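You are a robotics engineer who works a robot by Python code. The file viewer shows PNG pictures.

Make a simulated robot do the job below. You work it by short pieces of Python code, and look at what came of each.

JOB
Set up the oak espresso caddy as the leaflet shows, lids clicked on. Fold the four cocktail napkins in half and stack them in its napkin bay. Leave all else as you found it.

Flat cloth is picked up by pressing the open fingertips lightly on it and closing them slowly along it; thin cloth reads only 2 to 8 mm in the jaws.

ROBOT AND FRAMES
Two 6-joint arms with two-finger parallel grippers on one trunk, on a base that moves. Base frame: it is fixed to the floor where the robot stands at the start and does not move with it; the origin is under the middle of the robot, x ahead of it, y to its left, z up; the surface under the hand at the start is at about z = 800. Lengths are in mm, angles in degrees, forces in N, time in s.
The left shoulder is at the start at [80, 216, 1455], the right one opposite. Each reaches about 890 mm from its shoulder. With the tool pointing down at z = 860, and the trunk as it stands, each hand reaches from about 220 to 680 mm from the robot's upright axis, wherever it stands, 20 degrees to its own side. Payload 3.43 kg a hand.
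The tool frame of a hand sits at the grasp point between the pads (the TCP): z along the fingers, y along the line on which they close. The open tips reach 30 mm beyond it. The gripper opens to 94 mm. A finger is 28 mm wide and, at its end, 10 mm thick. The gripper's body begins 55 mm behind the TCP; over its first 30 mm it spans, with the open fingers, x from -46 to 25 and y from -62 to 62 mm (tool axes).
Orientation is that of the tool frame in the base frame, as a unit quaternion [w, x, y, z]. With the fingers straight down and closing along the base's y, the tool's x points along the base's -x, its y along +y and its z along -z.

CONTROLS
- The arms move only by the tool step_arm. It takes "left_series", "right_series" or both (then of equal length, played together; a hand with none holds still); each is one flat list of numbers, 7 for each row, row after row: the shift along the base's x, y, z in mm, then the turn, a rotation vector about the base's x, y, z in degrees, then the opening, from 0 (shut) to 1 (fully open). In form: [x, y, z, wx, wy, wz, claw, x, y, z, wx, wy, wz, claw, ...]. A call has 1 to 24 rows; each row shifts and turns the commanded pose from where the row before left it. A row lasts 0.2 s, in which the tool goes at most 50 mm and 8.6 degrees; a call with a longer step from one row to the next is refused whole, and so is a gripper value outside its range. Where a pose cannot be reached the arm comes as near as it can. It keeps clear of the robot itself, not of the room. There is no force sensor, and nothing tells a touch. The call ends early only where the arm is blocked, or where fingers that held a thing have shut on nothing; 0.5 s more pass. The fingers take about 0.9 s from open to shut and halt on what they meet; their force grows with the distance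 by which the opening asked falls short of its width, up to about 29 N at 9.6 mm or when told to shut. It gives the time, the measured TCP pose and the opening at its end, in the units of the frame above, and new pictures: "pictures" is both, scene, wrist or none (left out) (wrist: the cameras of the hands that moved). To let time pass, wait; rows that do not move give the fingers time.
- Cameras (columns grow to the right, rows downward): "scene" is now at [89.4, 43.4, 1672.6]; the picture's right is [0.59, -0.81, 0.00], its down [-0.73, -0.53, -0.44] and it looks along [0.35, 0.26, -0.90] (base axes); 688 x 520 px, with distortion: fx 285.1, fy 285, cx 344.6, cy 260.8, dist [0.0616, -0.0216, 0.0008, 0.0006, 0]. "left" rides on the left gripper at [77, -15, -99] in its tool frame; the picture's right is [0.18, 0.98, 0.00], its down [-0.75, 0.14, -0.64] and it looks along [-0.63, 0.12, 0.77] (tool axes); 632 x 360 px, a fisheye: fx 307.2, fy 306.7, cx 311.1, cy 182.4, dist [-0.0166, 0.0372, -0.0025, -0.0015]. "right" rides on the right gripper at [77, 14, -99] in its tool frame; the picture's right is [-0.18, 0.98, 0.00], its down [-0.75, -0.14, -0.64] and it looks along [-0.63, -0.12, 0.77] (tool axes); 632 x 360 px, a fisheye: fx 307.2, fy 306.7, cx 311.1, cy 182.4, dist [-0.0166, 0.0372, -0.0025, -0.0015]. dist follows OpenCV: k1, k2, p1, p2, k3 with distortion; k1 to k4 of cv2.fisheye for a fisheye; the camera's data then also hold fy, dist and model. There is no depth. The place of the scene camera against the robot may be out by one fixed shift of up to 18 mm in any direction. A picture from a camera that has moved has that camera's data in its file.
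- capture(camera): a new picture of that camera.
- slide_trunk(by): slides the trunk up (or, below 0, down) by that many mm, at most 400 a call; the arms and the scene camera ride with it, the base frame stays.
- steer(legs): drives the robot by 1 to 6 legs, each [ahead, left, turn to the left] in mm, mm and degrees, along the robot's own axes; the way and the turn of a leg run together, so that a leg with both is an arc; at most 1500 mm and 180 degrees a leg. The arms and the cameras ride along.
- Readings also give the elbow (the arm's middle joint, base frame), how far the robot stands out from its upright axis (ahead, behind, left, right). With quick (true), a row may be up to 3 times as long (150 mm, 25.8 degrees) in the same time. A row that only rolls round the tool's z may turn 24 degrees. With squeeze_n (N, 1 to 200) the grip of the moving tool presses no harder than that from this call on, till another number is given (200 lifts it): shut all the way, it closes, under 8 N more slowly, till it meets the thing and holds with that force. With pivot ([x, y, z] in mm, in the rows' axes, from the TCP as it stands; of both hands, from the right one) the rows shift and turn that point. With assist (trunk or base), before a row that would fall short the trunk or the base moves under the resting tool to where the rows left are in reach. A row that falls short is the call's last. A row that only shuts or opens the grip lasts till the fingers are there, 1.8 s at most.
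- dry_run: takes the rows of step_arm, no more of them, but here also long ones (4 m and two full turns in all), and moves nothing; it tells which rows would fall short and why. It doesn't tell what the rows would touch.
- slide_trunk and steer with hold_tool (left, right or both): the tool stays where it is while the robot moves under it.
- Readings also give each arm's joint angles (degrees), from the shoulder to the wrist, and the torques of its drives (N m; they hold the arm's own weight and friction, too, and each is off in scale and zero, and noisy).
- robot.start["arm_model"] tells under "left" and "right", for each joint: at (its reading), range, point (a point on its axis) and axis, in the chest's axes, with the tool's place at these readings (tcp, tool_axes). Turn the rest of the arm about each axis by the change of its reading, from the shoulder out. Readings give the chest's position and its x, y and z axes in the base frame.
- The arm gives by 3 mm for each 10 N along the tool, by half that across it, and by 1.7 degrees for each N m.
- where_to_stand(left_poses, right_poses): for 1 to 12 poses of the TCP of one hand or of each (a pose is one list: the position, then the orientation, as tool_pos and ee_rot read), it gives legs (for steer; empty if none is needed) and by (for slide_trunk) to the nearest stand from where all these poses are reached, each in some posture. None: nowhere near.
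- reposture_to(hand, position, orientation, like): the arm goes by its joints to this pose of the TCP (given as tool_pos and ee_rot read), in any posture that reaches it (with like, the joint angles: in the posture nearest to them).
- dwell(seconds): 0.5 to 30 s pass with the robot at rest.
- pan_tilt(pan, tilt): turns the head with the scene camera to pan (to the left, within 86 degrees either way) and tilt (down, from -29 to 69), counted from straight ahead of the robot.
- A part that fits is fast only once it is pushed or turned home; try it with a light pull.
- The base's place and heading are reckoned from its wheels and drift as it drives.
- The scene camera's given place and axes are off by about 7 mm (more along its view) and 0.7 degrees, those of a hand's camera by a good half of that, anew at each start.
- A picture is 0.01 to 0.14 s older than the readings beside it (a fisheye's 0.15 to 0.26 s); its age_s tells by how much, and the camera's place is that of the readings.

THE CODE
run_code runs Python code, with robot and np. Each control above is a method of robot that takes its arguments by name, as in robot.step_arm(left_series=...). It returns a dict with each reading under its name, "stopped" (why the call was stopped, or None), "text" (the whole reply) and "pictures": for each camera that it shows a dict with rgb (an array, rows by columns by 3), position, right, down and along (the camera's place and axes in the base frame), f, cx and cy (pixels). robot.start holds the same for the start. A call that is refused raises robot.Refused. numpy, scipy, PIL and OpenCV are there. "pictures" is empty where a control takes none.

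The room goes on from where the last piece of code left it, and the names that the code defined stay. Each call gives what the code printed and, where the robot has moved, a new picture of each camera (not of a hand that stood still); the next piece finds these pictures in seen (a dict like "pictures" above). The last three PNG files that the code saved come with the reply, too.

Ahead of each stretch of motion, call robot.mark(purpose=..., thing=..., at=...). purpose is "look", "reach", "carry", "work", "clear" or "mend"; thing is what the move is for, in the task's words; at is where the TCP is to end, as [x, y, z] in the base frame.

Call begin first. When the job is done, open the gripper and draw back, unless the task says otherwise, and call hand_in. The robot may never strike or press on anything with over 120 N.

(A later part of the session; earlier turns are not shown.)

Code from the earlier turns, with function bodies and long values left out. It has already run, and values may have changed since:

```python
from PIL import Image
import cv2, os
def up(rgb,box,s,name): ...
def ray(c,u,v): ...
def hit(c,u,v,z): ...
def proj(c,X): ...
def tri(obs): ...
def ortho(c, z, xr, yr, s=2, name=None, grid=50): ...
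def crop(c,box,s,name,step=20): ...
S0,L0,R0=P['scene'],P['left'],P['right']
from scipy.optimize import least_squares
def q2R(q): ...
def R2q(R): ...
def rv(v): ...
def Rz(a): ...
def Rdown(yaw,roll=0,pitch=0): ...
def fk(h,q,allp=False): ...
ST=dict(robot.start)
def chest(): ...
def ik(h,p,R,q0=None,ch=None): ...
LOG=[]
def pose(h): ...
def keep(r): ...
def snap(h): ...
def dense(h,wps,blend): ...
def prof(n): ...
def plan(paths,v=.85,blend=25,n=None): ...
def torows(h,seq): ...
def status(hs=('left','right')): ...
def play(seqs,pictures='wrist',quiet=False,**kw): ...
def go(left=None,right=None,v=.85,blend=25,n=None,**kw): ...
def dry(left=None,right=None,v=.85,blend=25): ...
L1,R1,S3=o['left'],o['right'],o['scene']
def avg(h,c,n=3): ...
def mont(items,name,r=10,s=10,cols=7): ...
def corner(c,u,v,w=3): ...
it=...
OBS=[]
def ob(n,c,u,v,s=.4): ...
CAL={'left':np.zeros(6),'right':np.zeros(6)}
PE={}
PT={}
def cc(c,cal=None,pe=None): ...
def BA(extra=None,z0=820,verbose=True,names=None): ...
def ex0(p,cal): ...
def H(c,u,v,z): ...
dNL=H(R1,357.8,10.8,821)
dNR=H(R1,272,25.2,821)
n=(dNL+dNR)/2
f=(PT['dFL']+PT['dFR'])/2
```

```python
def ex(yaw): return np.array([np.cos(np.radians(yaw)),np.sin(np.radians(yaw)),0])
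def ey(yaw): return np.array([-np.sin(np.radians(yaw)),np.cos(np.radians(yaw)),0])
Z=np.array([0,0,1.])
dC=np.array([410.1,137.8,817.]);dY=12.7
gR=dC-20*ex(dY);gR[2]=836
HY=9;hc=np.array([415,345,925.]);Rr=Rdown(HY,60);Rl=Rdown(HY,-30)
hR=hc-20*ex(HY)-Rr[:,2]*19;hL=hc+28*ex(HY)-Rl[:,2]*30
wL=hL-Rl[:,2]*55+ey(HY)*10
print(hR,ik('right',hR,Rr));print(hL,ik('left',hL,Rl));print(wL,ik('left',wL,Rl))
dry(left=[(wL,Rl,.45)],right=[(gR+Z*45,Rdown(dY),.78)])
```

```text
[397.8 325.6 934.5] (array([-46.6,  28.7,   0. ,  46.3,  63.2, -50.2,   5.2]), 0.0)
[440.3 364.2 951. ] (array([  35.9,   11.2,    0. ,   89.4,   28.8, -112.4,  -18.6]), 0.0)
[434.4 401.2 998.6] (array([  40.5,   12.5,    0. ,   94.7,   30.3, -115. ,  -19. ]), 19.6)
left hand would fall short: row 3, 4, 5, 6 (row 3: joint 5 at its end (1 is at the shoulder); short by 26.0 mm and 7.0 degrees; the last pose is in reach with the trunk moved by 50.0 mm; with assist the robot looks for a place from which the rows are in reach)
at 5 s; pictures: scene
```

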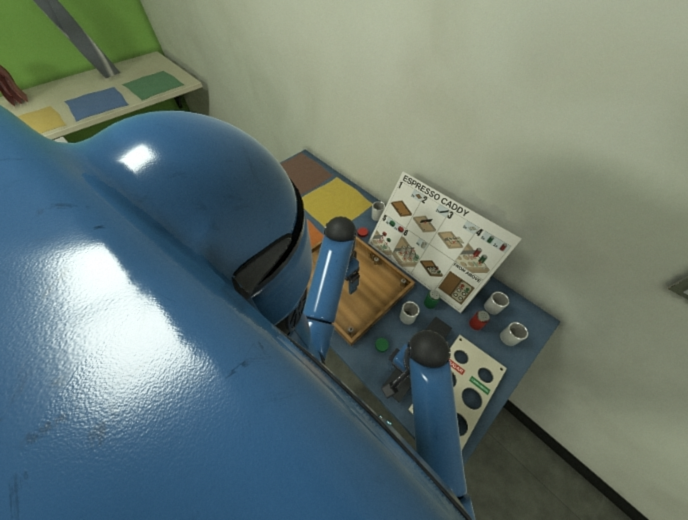

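```python
for HY,a,hc in [(20,60,(400,340,915)),(25,60,(400,340,915)),(20,65,(400,340,915)),(25,55,(400,340,920)),(25,45,(400,340,920))]:
    hc=np.array(hc,float);Rr=Rdown(HY,a);Rl=Rdown(HY,a-90)
    hR=hc-20*ex(HY)-Rr[:,2]*19;hL=hc+28*ex(HY)-Rl[:,2]*30
    wL=hL-Rl[:,2]*50
    print(HY,a,ik('right',hR,Rr),ik('left',hL,Rl)[0][5],ik('left',wL,Rl))
```

```text
20 60 (array([-44.9,  35. ,   0. ,  33. ,  67.4, -58.3,  -8.6]), 0.0) -108.12892739449623 (array([  42. ,    7.4,    0. ,  100. ,   31.1, -115. ,  -10.2]), 3.4)
25 60 (array([-44.1,  45.4,   0. ,  12.5,  71.5, -59.5, -21.9]), 0.5) -106.31151245828624 (array([  42.9,    6.2,    0. ,  101.7,   31.5, -114.4,   -6.2]), 0.0)
20 65 (array([-44. ,  38.6,   0. ,  22.5,  76.9, -58.2, -19.7]), 0.0) -107.73145931320414 (array([  39. ,    6.7,    0. ,  103.1,   26.4, -115. ,   -8.6]), 2.9)
25 55 (array([-45.1,  38. ,   0. ,  31.8,  60.1, -62.5,  -6.3]), 0.0) -107.28397462409968 (array([  45.8,    7. ,    0. ,   99.2,   36.3, -115. ,   -7.6]), 0.4)
25 45 (array([-47.6,  36.7,   0. ,  40.2,  46.2, -64.8,   6.6]), 0.0) -107.89194632511628 (array([  50.8,    8.8,    0. ,   91.2,   44.7, -115. ,  -11.5]), 0.6)
at 5 s; pictures: none, as the robot has not moved
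```

```python
HY=22;a=55;hc=np.array([400,335,914.]);Rr=Rdown(HY,a);Rl=Rdown(HY,a-90)
hR=hc-20*ex(HY)-Rr[:,2]*19;hL=hc+28*ex(HY)-Rl[:,2]*30;wL=hL-Rl[:,2]*44
print(ik('right',hR,Rr),ik('left',wL,Rl))
robot.mark(purpose="reach",thing="divider",at=list(gR))
o=go(left=[(wL,Rl,.45)],right=[(gR+Z*42,Rdown(dY),.78)],pictures='wrist')
L2,R2=avg('left',o['left']),avg('right',o['right'])
crop(L2,(0,0,632,360),2.5,'a.png');crop(R2,(0,0,632,360),2.5,'b.png')
ortho(cc(R2),820,(320,520),(0,280),4,'c.png',20)
```

```text
(array([-45.2,  34.5,   0. ,  37.1,  59.6, -60.8,  -2.9]), 0.0) (array([  44.2,    7.2,    0. ,   97. ,   35.6, -114.3,  -10. ]), 0.0)
left [410.  384.5 975.1] err [-0.1 -0.3  0.5] rot err [-0.1  0.2  0.1] gap 42.0 q [44.2, 7.2, 0.0, 97.1, 35.7, -114.5, -9.8]
right [390.5 133.4 878.2] err [-0.1 -0.   0.2] rot err [ 0.1  0.1 -0.2] gap 73.5 q [-48.3, 18.5, 0.0, 71.0, 0.1, -89.5, 35.8]
at 6 s; pictures: scene, right, left, a.png, b.png, c.png
```

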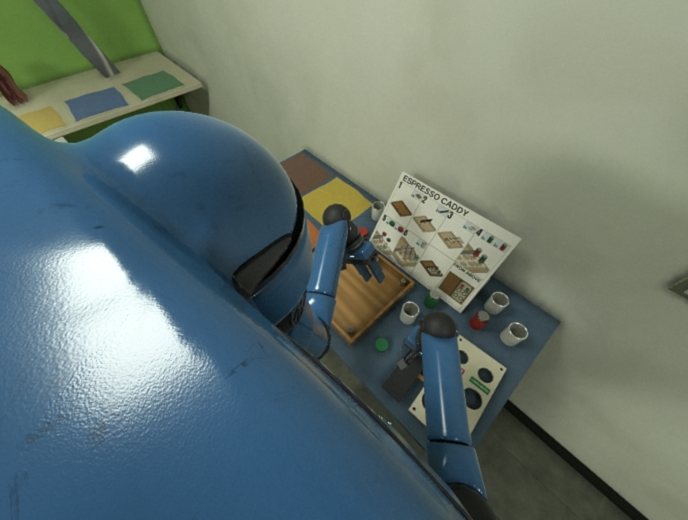

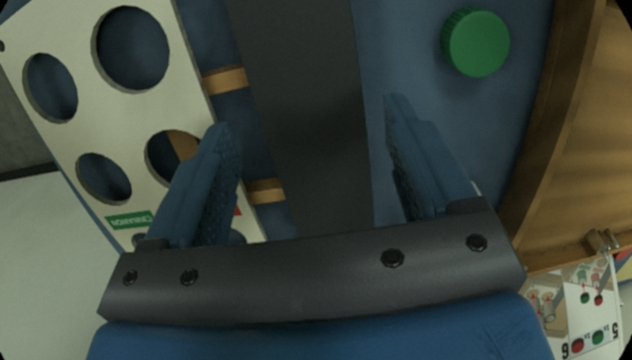

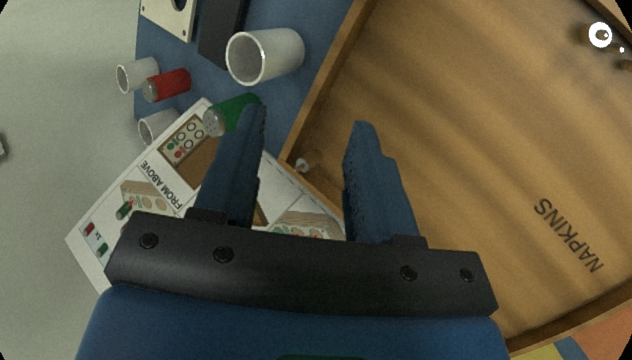

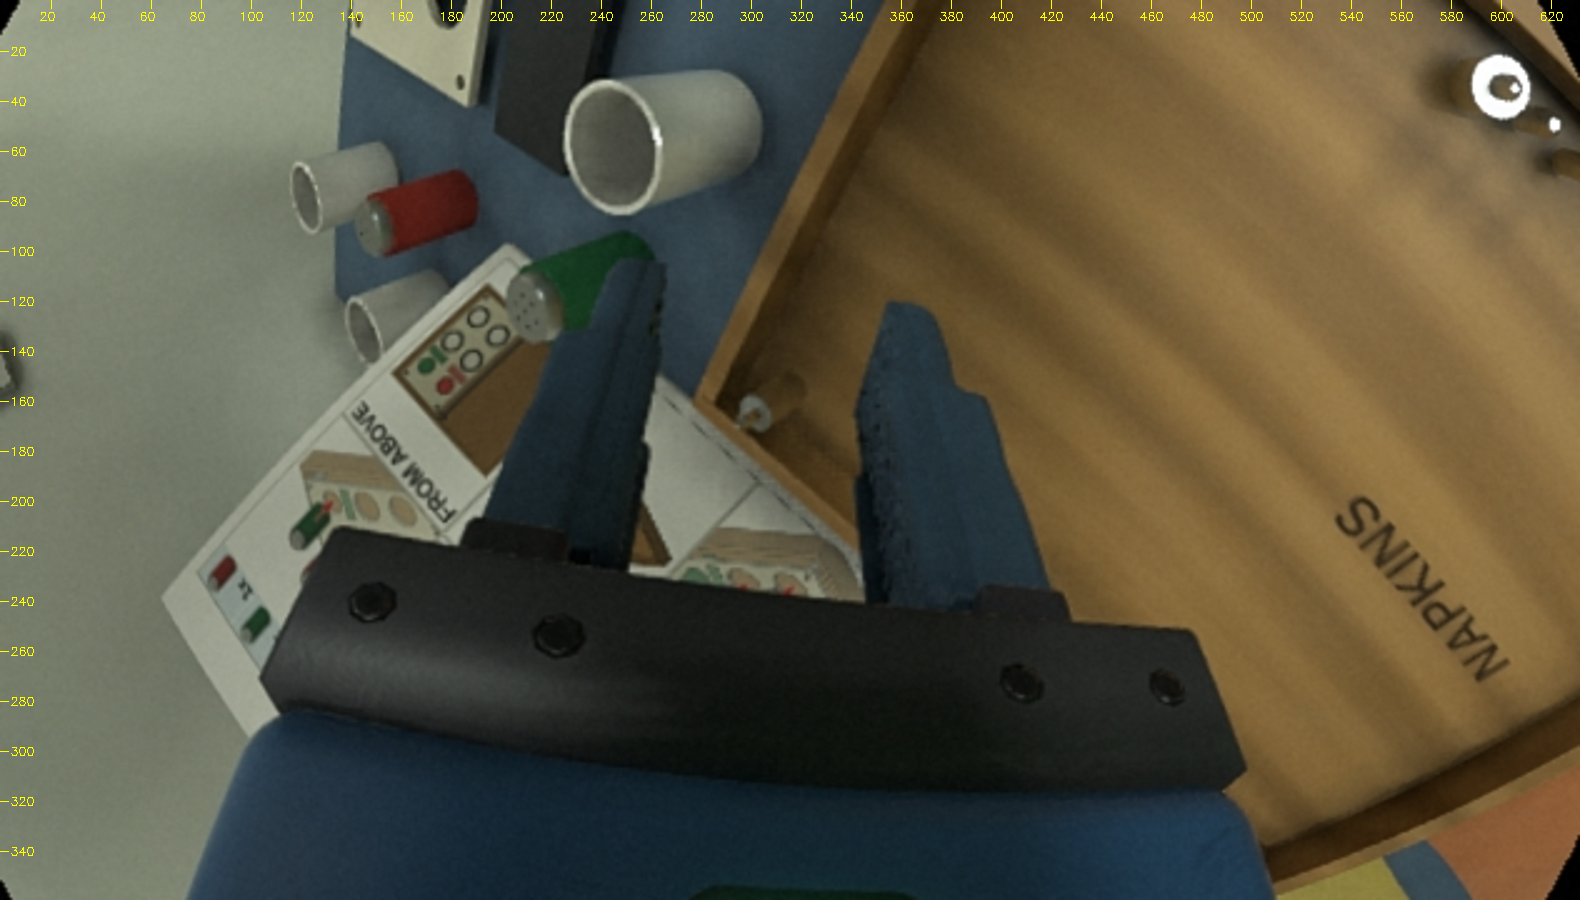

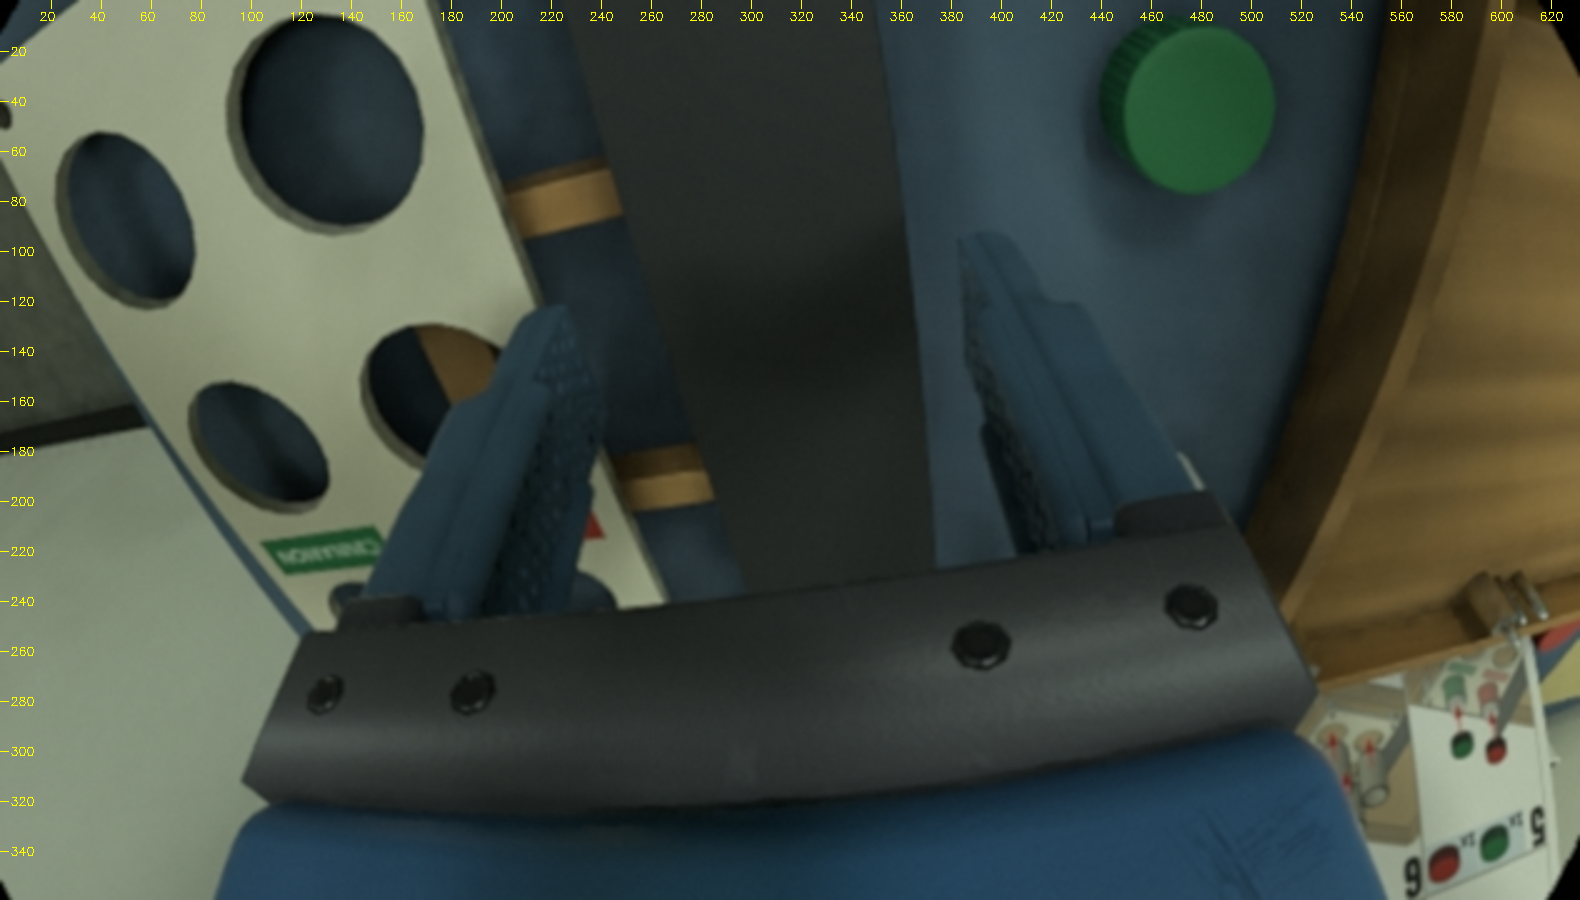

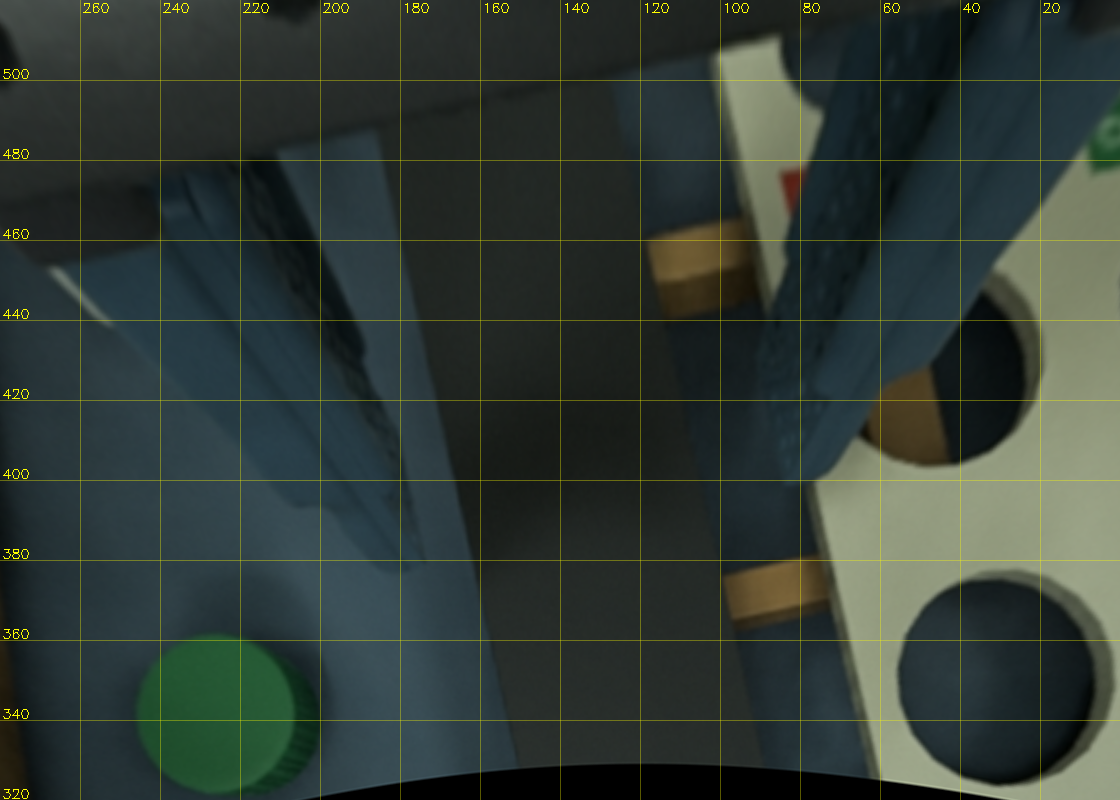

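```python
gR=gR+ex(dY)*1+np.array([0,-.5,0]);gR[2]=837
go(right=[(gR,None,None)],v=.4,pictures=None)
o=go(right=[(None,None,0)],n=1)
R3=o['right'];print(ST['right_joint torques'])
```

```text
right [391.4 133.  836.3] err [-0.2 -0.1 -0.7] rot err [ 0.1  0.1 -0.2] gap 73.5 q [-48.2, 20.2, 0.0, 60.8, 0.1, -81.1, 35.6]
right [391.6 133.  836.6] err [ 0.  -0.1 -0.4] rot err [ 0.1  0.1 -0.2] gap 59.4 q [-48.1, 20.2, 0.0, 60.8, 0.1, -81.1, 35.6]
[0.32, 15.02, 0.25, 5.66, -0.01, 0.05, 0.1]
at 9 s; pictures: scene, right
```

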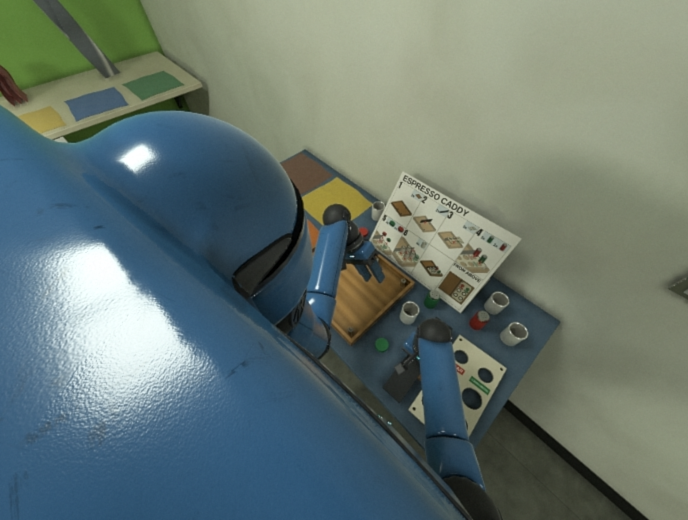

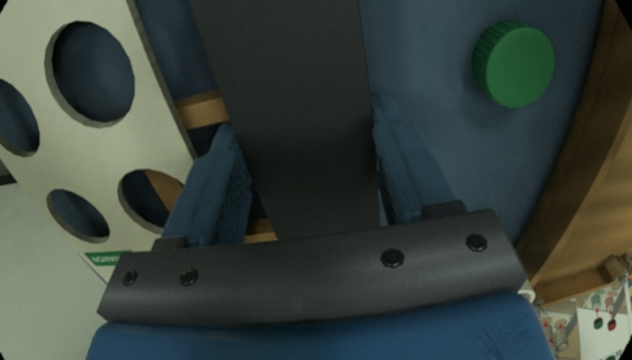

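```python
hR=hc-19*ex(HY)-Rr[:,2]*19.5
robot.mark(purpose="carry",thing="divider",at=list(hR))
o=go(right=[((391,133,912),Rdown(dY,3),0),(hR,Rr,0)],v=.7,blend=40)
R4=avg('right',o['right']);L3=avg('left',snap('left'))
crop(L3,(0,0,632,360),2.5,'a.png');crop(R4,(0,0,632,360),2.5,'b.png')
```

```text
right [388.9 313.  925.2] err [ 0.5 -0.1  0. ] rot err [-0.2  0.1 -0.2] gap 59.4 q [-45.1, 34.5, 0.0, 37.3, 59.3, -61.0, -2.5]
at 12 s; pictures: scene, right, a.png, b.png
```

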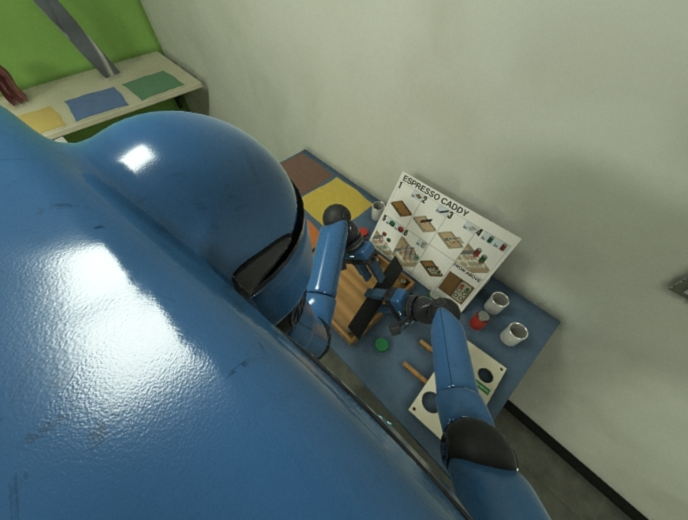

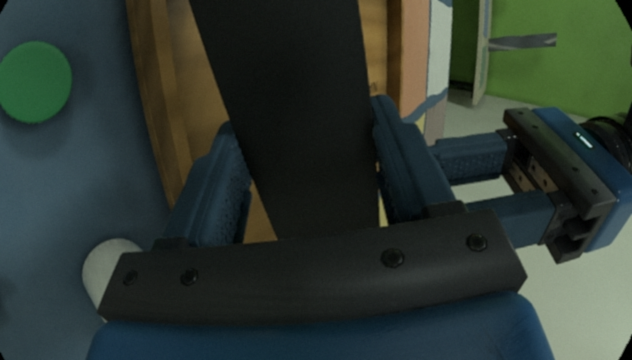

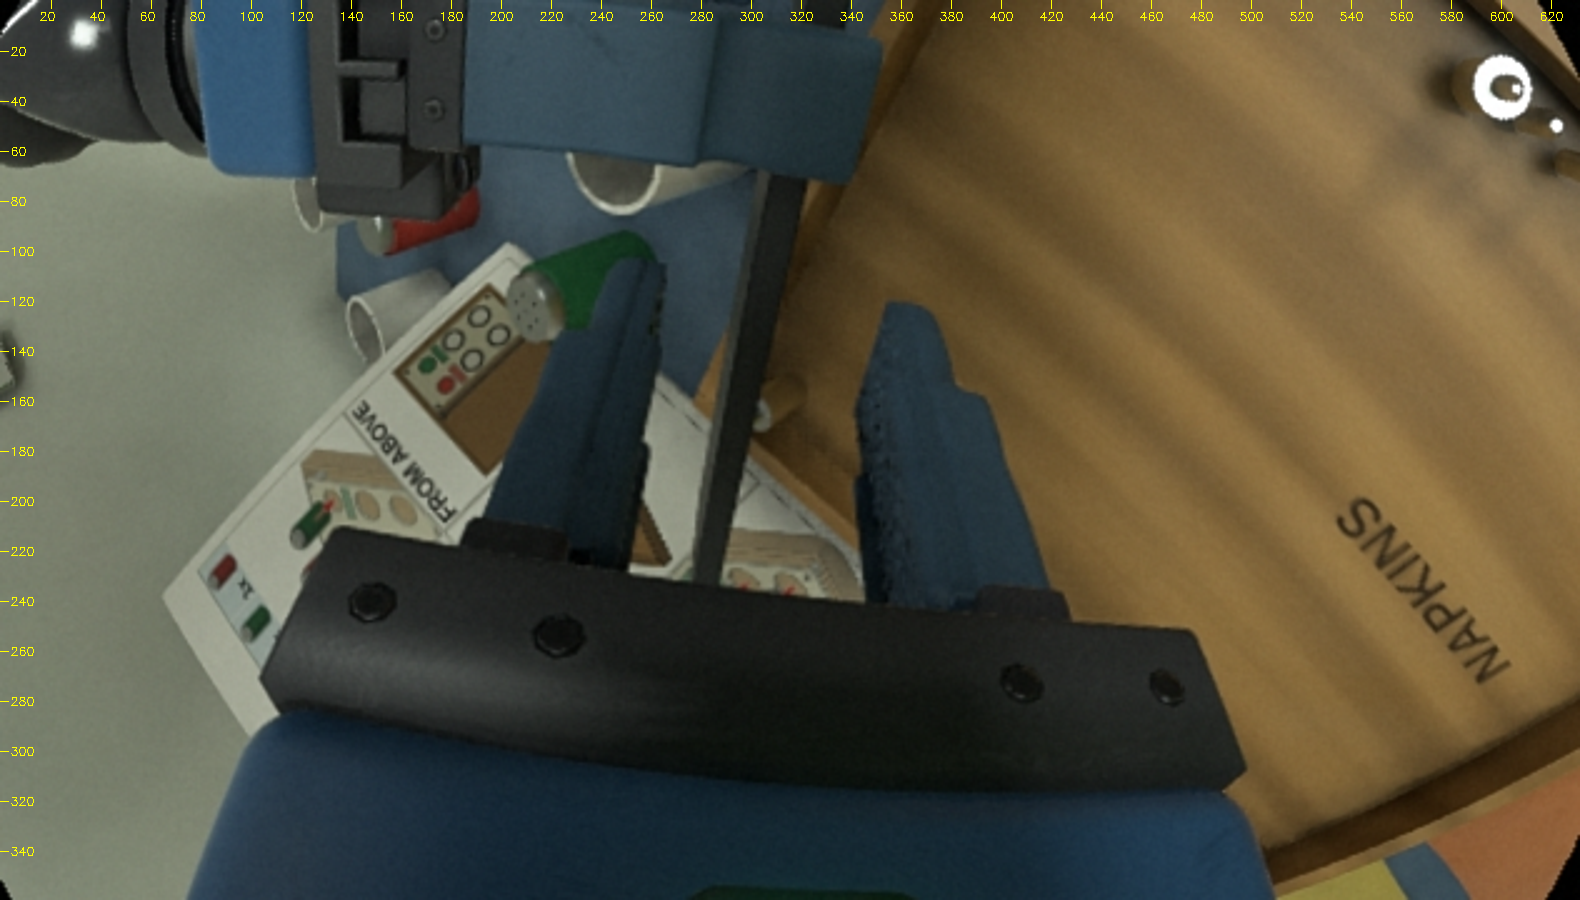

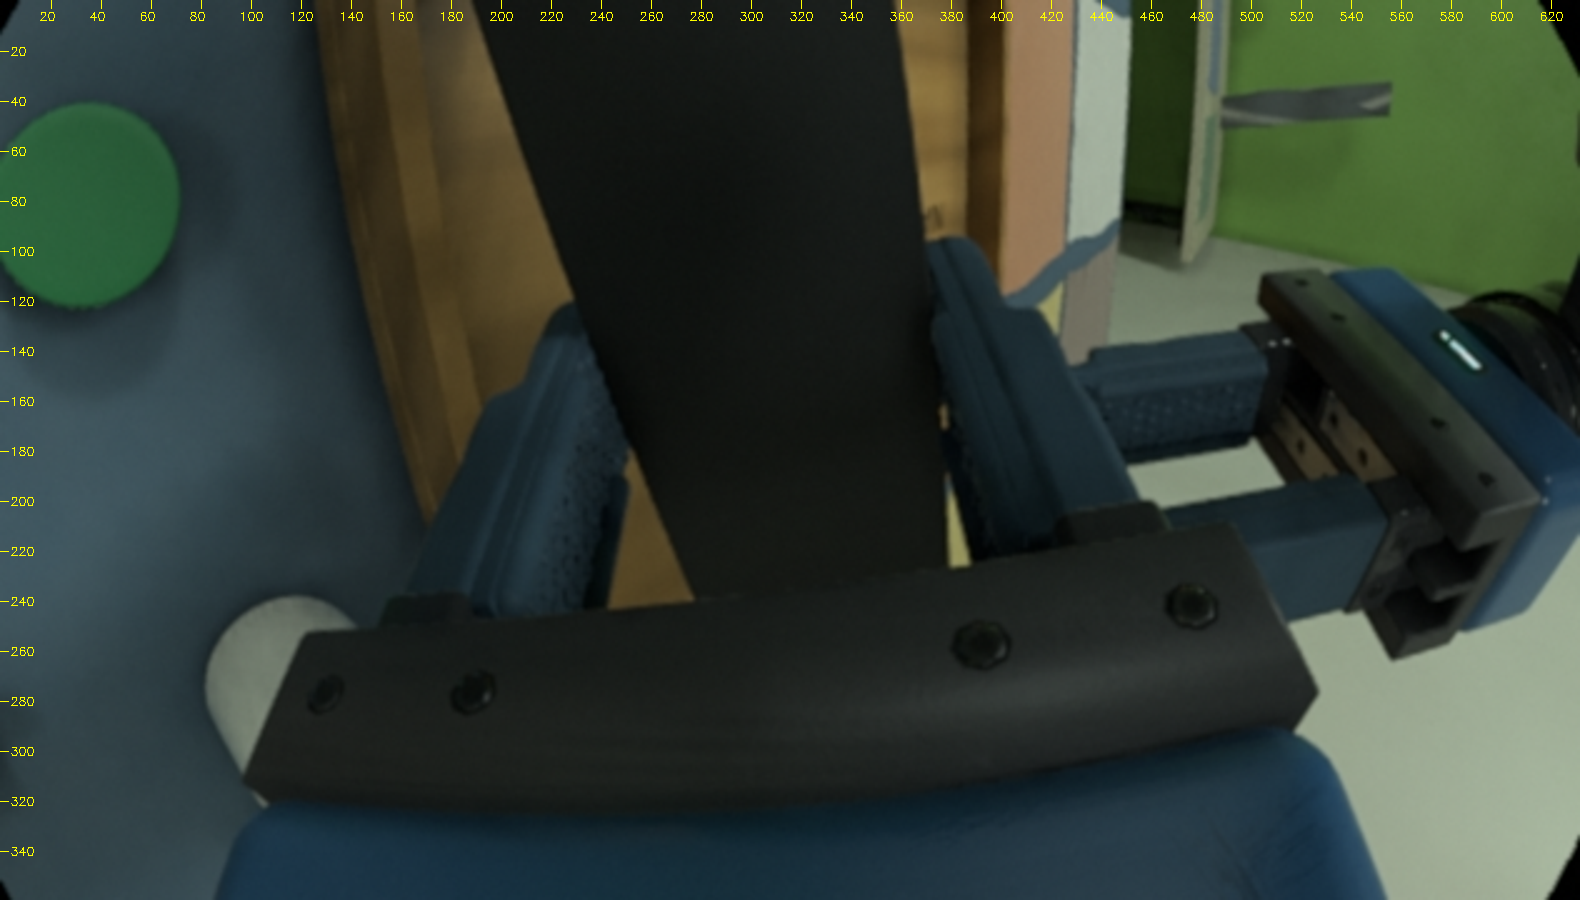

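```python
def TF(c,u,v,z,ax=2):
    k=cc(c);o=c['tR'].T@(k['position']-c['tp']);d=c['tR'].T@ray(k,u,v)
    return o+d*(z-o[ax])/d[ax]
crop(L3,(240,50,380,250),6,'a.png',10)
for u,v in [(307,72),(322,72),(281,228),(288,230)]: print(TF(L3,u,v,44))
print('tips',TF(L3,265.5,105,30),TF(L3,354,120,30),TF(L0,212.5,98,30),TF(L0,401.5,130.5,30))
print('tipsR',TF(R0,405,90.5,30),TF(R0,206,126,30),TF(R2,382.5,94.5,30),TF(R2,225,121,30))
```

```text
[28.9 -7.6 44. ]
[30.3 -0.4 44. ]
[-85.9  -6.3  44. ]
[-87.1  -1.1  44. ]
tips [ 14.2 -24.6  30. ] [13.9 18.3 30. ] [ 15.2 -50.3  30. ] [13.9 43.4 30. ]
tipsR [16.4 47.3 30. ] [ 15.6 -49.4  30. ] [15.8 36.6 30. ] [ 16.  -38.8  30. ]
at 12 s; pictures: a.png
```

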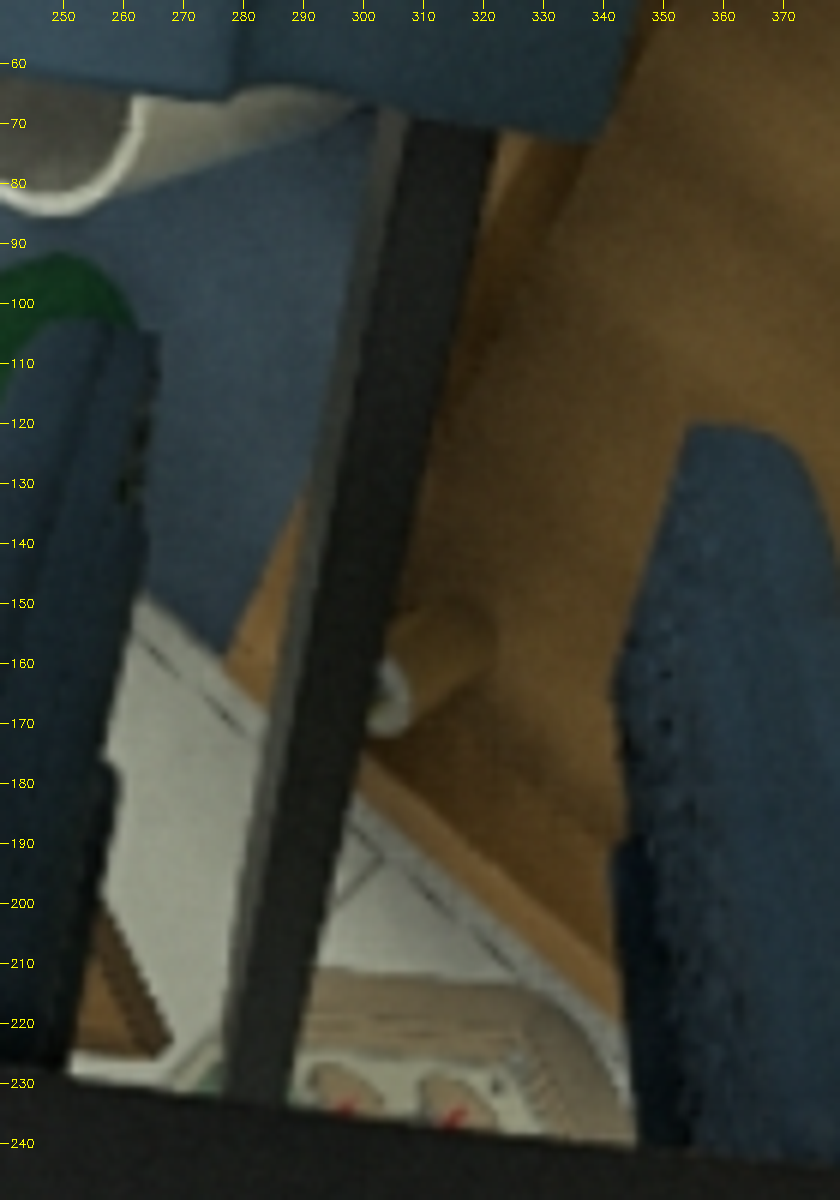

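```python
hL2=hL-Rl[:,1]*0.7
robot.mark(purpose="reach",thing="divider",at=list(hL2))
go(left=[(hL2,Rl,.3)],v=.4,pictures=None)
o=go(left=[(None,None,0)],n=1,pictures='wrist')
status();L4=o['left']
```

```text
left [420.  361.1 938.8] err [ 0.3  0.2 -0.2] rot err [ 0.3 -0.  -0.1] gap 27.9 q [40.6, 5.3, 0.0, 93.1, 34.6, -107.4, -10.8]
left [419.7 360.6 938.5] err [-0.  -0.3 -0.5] rot err [ 0.3 -0.  -0.1] gap 12.0 q [40.6, 5.2, 0.0, 93.2, 34.6, -107.4, -10.7]
left [419.7 360.6 938.5] err [-0.  -0.3 -0.5] rot err [ 0.3 -0.  -0.1] gap 12.0 q [40.6, 5.2, 0.0, 93.2, 34.6, -107.4, -10.7]
right [388.5 312.8 925. ] err [ 0.1 -0.3 -0.2] rot err [-0.2  0.1 -0.1] gap 59.4 q [-45.1, 34.5, 0.0, 37.4, 59.2, -61.0, -2.3]
at 14 s; pictures: scene, left
```

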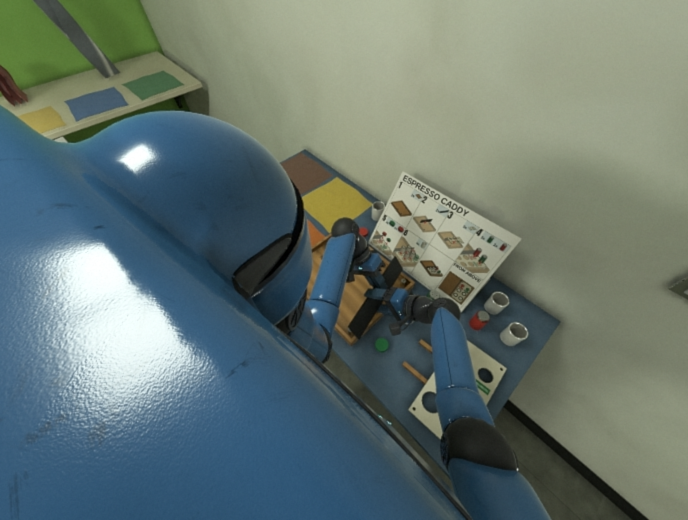

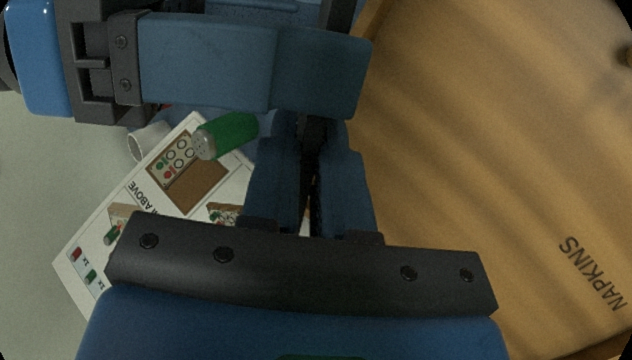

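```python
L4=snap('left');print(ST['text']);R5=snap('right')
crop(L4,(220,0,420,250),5,'a.png',10)
crop(R5,(300,60,632,300),4,'b.png',10)
```

```text
taken
at 14 s; pictures: a.png, b.png
```

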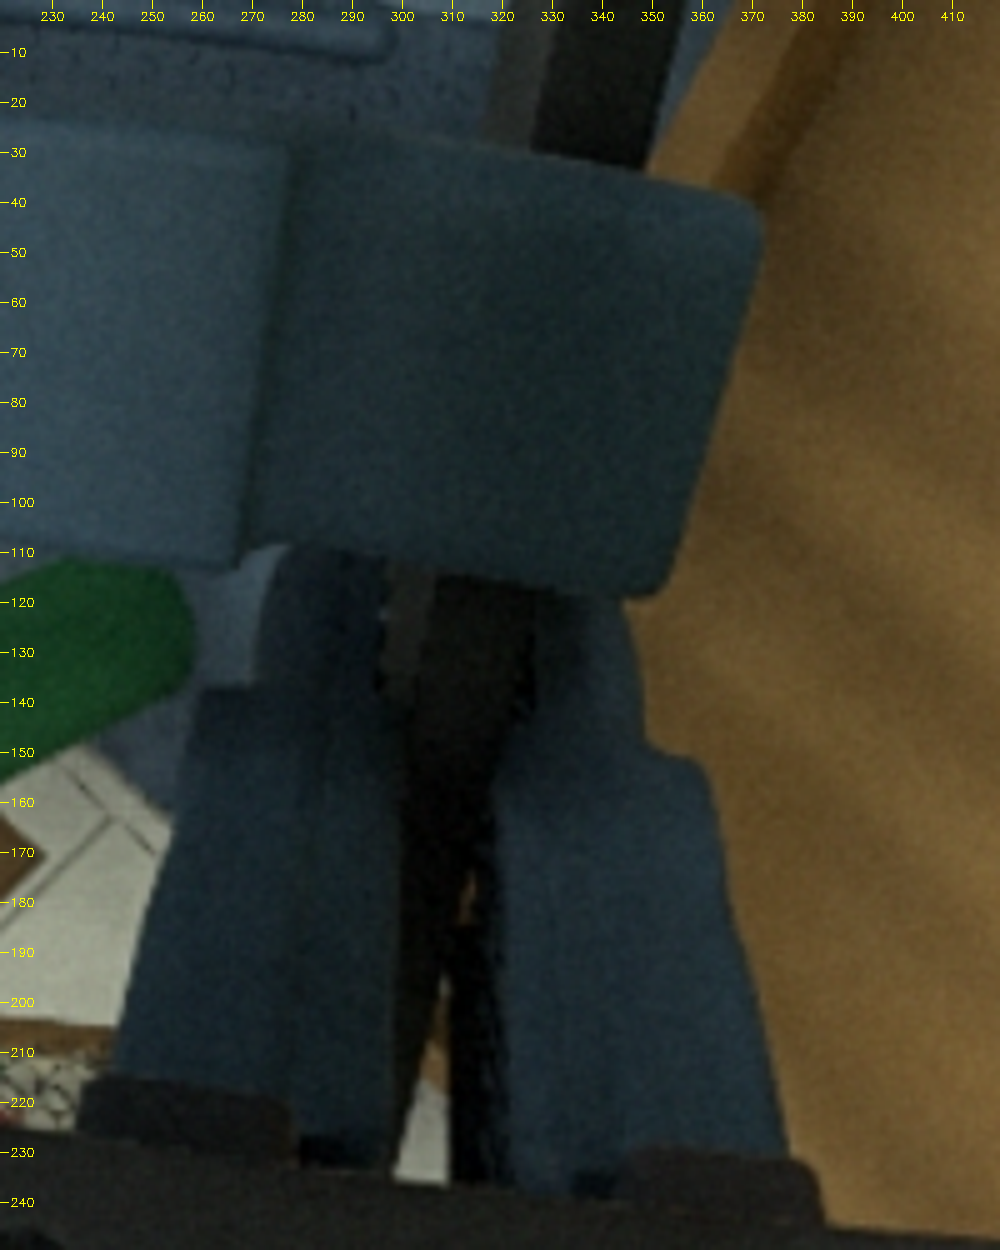

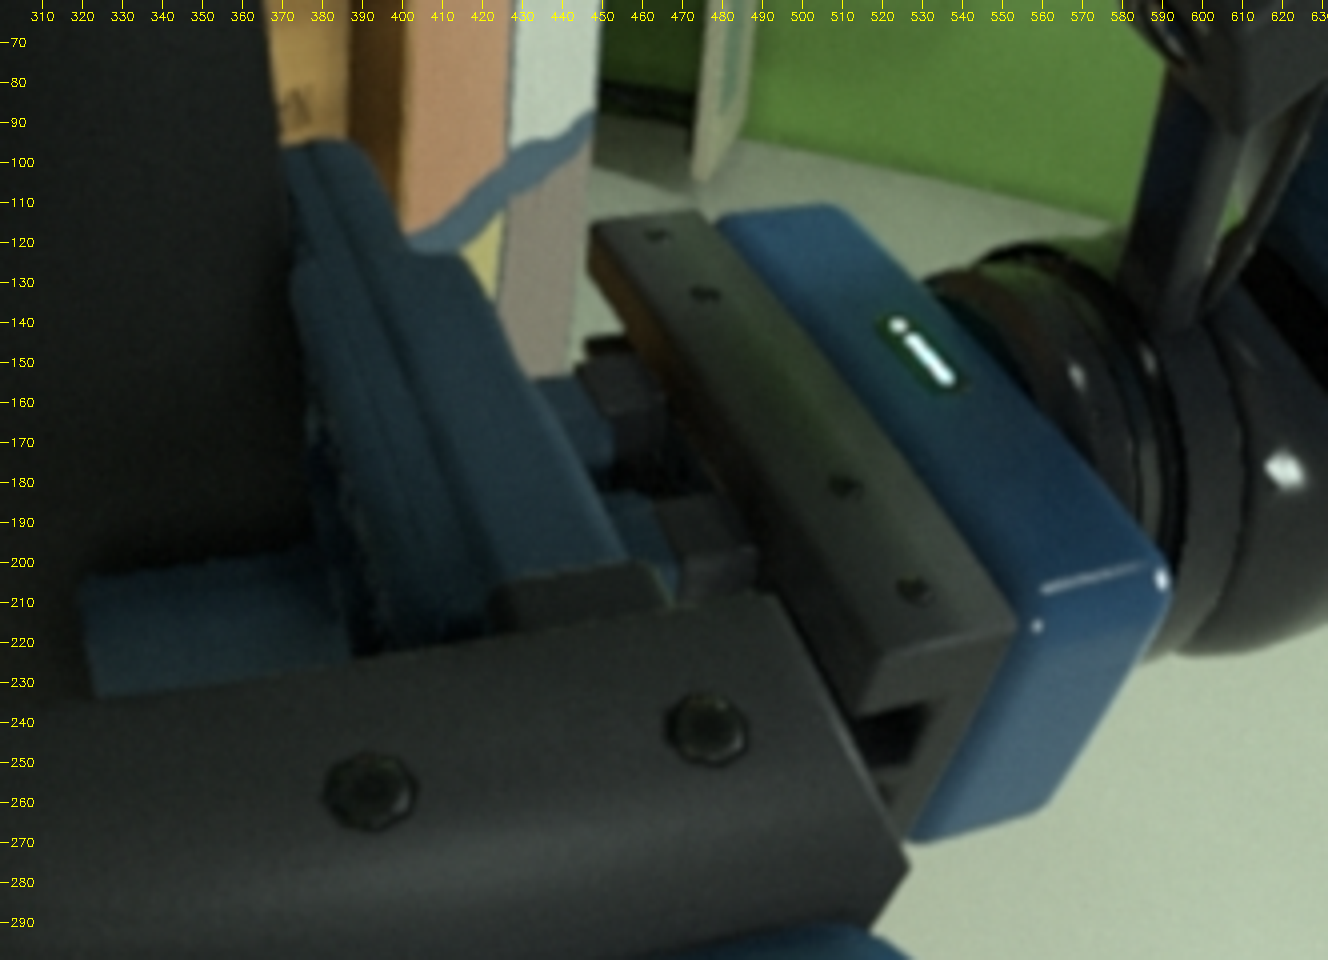

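```python
keep(robot.dwell(seconds=.5));status();print(ST['left_joint torques'],ST['right_joint torques'])
L4=avg('left',snap('left'));crop(L4,(260,80,380,250),7,'a.png',10)
im=Image.open('a.png');a=(np.clip(np.array(im)/255.*2.5,0,1)**.7*255).astype(np.uint8);Image.fromarray(a).save('a.png')
for u,v in [(326,29),(348,34),(306,115),(327,118)]: print(TF(L4,u,v,0))
```

```text
left [419.7 360.6 938.5] err [-0.  -0.3 -0.5] rot err [ 0.3 -0.  -0.1] gap 12.0 q [40.6, 5.2, 0.0, 93.2, 34.6, -107.4, -10.7]
right [388.5 312.8 925.1] err [ 0.1 -0.3 -0.1] rot err [-0.2  0.1 -0.1] gap 59.4 q [-45.1, 34.5, 0.0, 37.4, 59.2, -61.0, -2.3]
[-0.14, 9.55, 0.39, 6.93, 0.56, -0.13, -0.02] [-0.12, 19.41, 0.38, 5.65, 1.06, -0.04, 0.05]
[60.5 -6.2  0. ]
[60.3  1.1  0. ]
[27.6 -7.   0. ]
[27.8  0.8  0. ]
at 14 s; pictures: scene, a.png
```

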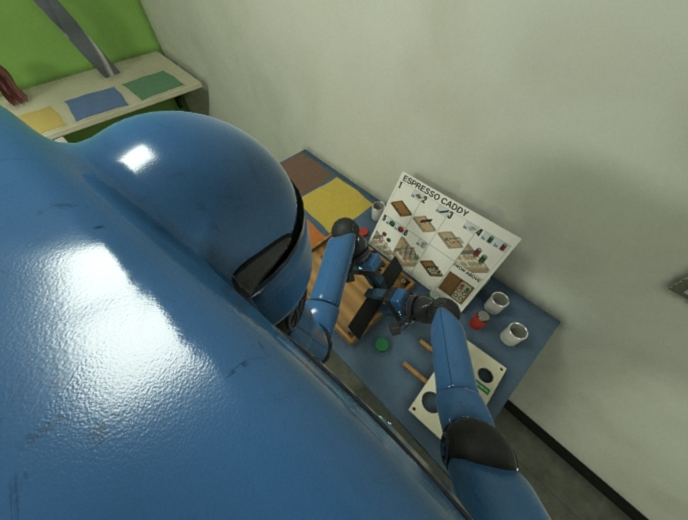

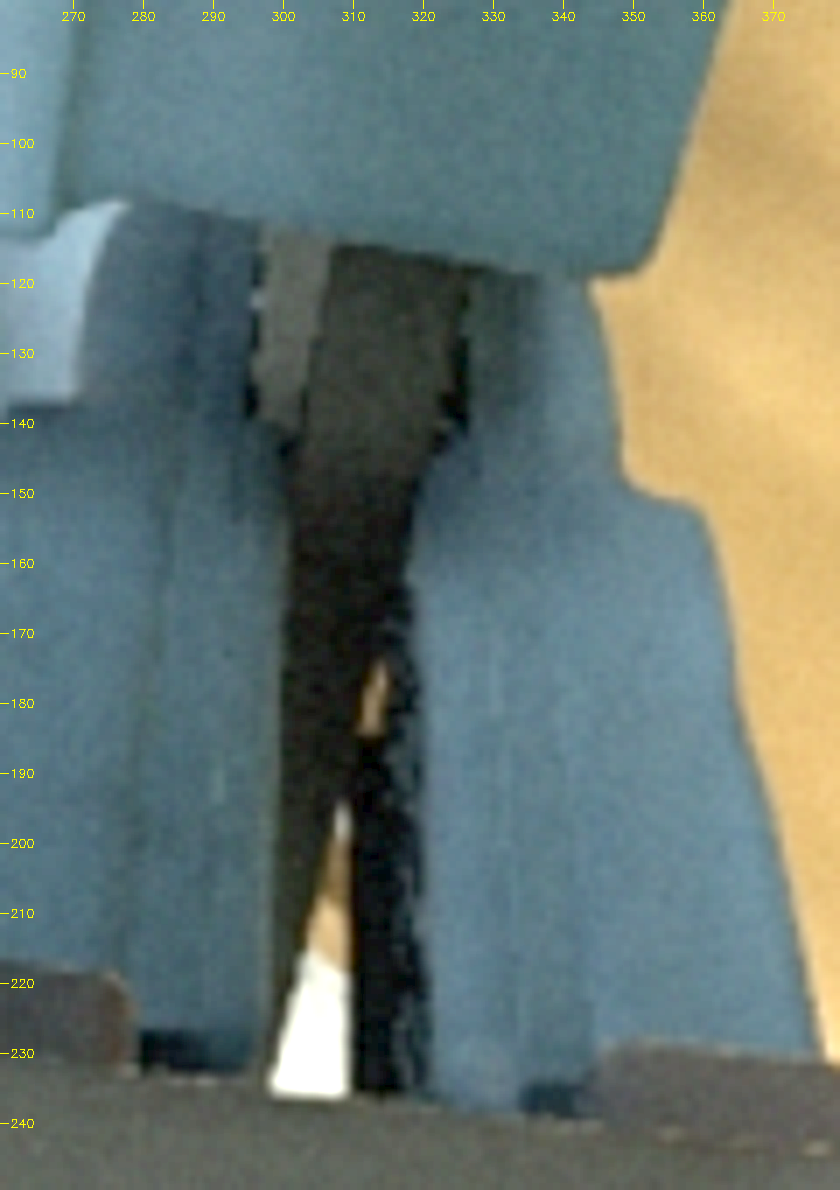

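```python
def toolview(c,x,yr,zr,s=8,gain=2.2,ax=0):
    ys=np.arange(yr[0],yr[1],1/s);zs=np.arange(zr[0],zr[1],1/s);ZZ,YY=np.meshgrid(zs,ys,indexing='ij')
    X=np.stack([np.full(YY.size,x),YY.ravel(),ZZ.ravel()],1) if ax==0 else np.stack([ZZ.ravel(),YY.ravel(),np.full(YY.size,x)],1)
    uv=proj(cc(c),X@c['tR'].T+c['tp']).astype(np.float32)
    im=cv2.remap(np.ascontiguousarray(c['rgb']),uv[:,0].reshape(YY.shape),uv[:,1].reshape(YY.shape),cv2.INTER_CUBIC)
    im=(np.clip(im/255.*gain,0,1)**.75*255).astype(np.uint8)
    for z in range(int(np.ceil(zr[0]/10))*10,int(zr[1]),10):
        r=int((z-zr[0])*s);ov=im.copy();cv2.line(ov,(0,r),(im.shape[1],r),(255,255,0),1);im=cv2.addWeighted(ov,.3,im,.7,0);cv2.putText(im,str(z),(2,r-2),0,.45,(255,255,0),1)
    for y in range(int(np.ceil(yr[0]/10))*10,int(yr[1]),10):
        r=int((y-yr[0])*s);ov=im.copy();cv2.line(ov,(r,0),(r,im.shape[0]),(255,255,0),1);im=cv2.addWeighted(ov,.3,im,.7,0);cv2.putText(im,str(y),(r+2,12),0,.45,(255,255,0),1)
    return im
Image.fromarray(np.hstack([toolview(L2,14,(-50,45),(-55,40)),toolview(L4,14,(-35,30),(-55,40))])).save('a.png')
Image.fromarray(np.hstack([toolview(R2,15,(-65,65),(-55,40),6),toolview(R4,15,(-60,60),(-55,40),6)])).save('b.png')
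```

```text
at 14 s; pictures: a.png, b.png
```

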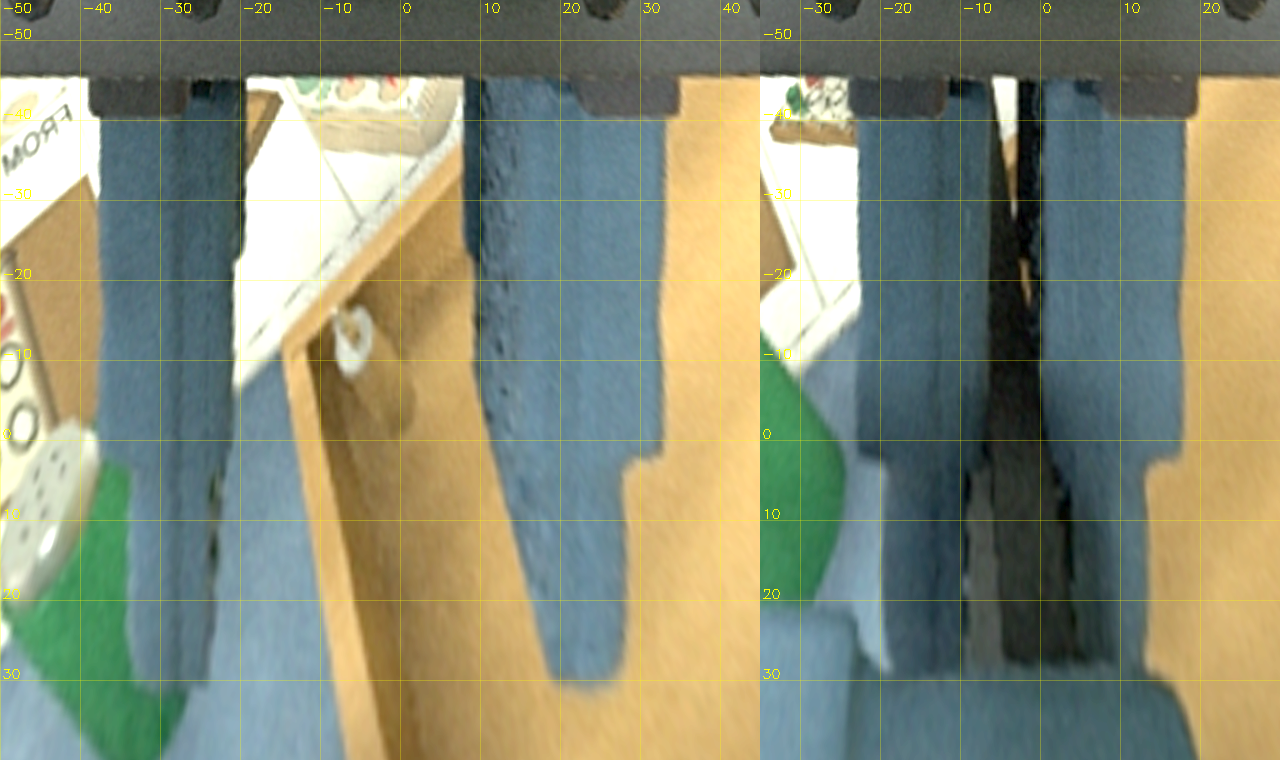

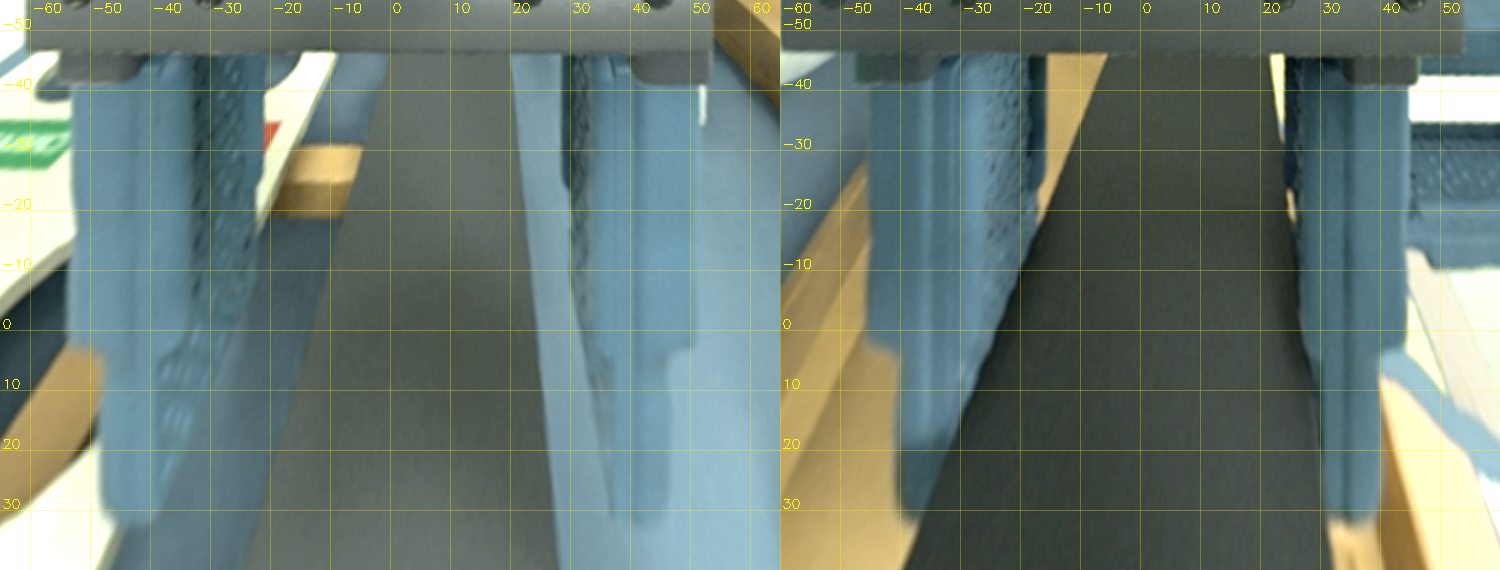

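```python
hL3=hL2-Rl[:,2]*8
robot.mark(purpose="mend",thing="divider",at=list(hL3))
go(left=[(None,None,.22)],n=1,pictures=None,quiet=True)
go(left=[(hL3,None,.22)],n=2,pictures=None,quiet=True)
o=go(left=[(None,None,0)],n=1,pictures='wrist');status()
L4=avg('left',o['left'])
Image.fromarray(toolview(L4,14,(-35,30),(-55,40))).save('a.png')
```

```text
left [417.7 365.3 945.8] err [-0.3  0.1  0.3] rot err [0.1 0.1 0. ] gap 7.3 q [41.3, 5.5, 0.0, 94.1, 34.8, -108.8, -10.6]
left [417.7 365.3 945.8] err [-0.3  0.1  0.3] rot err [0.1 0.1 0. ] gap 7.3 q [41.3, 5.5, 0.0, 94.1, 34.8, -108.8, -10.6]
right [388.5 312.8 925. ] err [ 0.1 -0.3 -0.2] rot err [-0.2  0.1 -0.1] gap 59.4 q [-45.1, 34.5, 0.0, 37.3, 59.3, -61.0, -2.4]
at 17 s; pictures: scene, left, a.png
```

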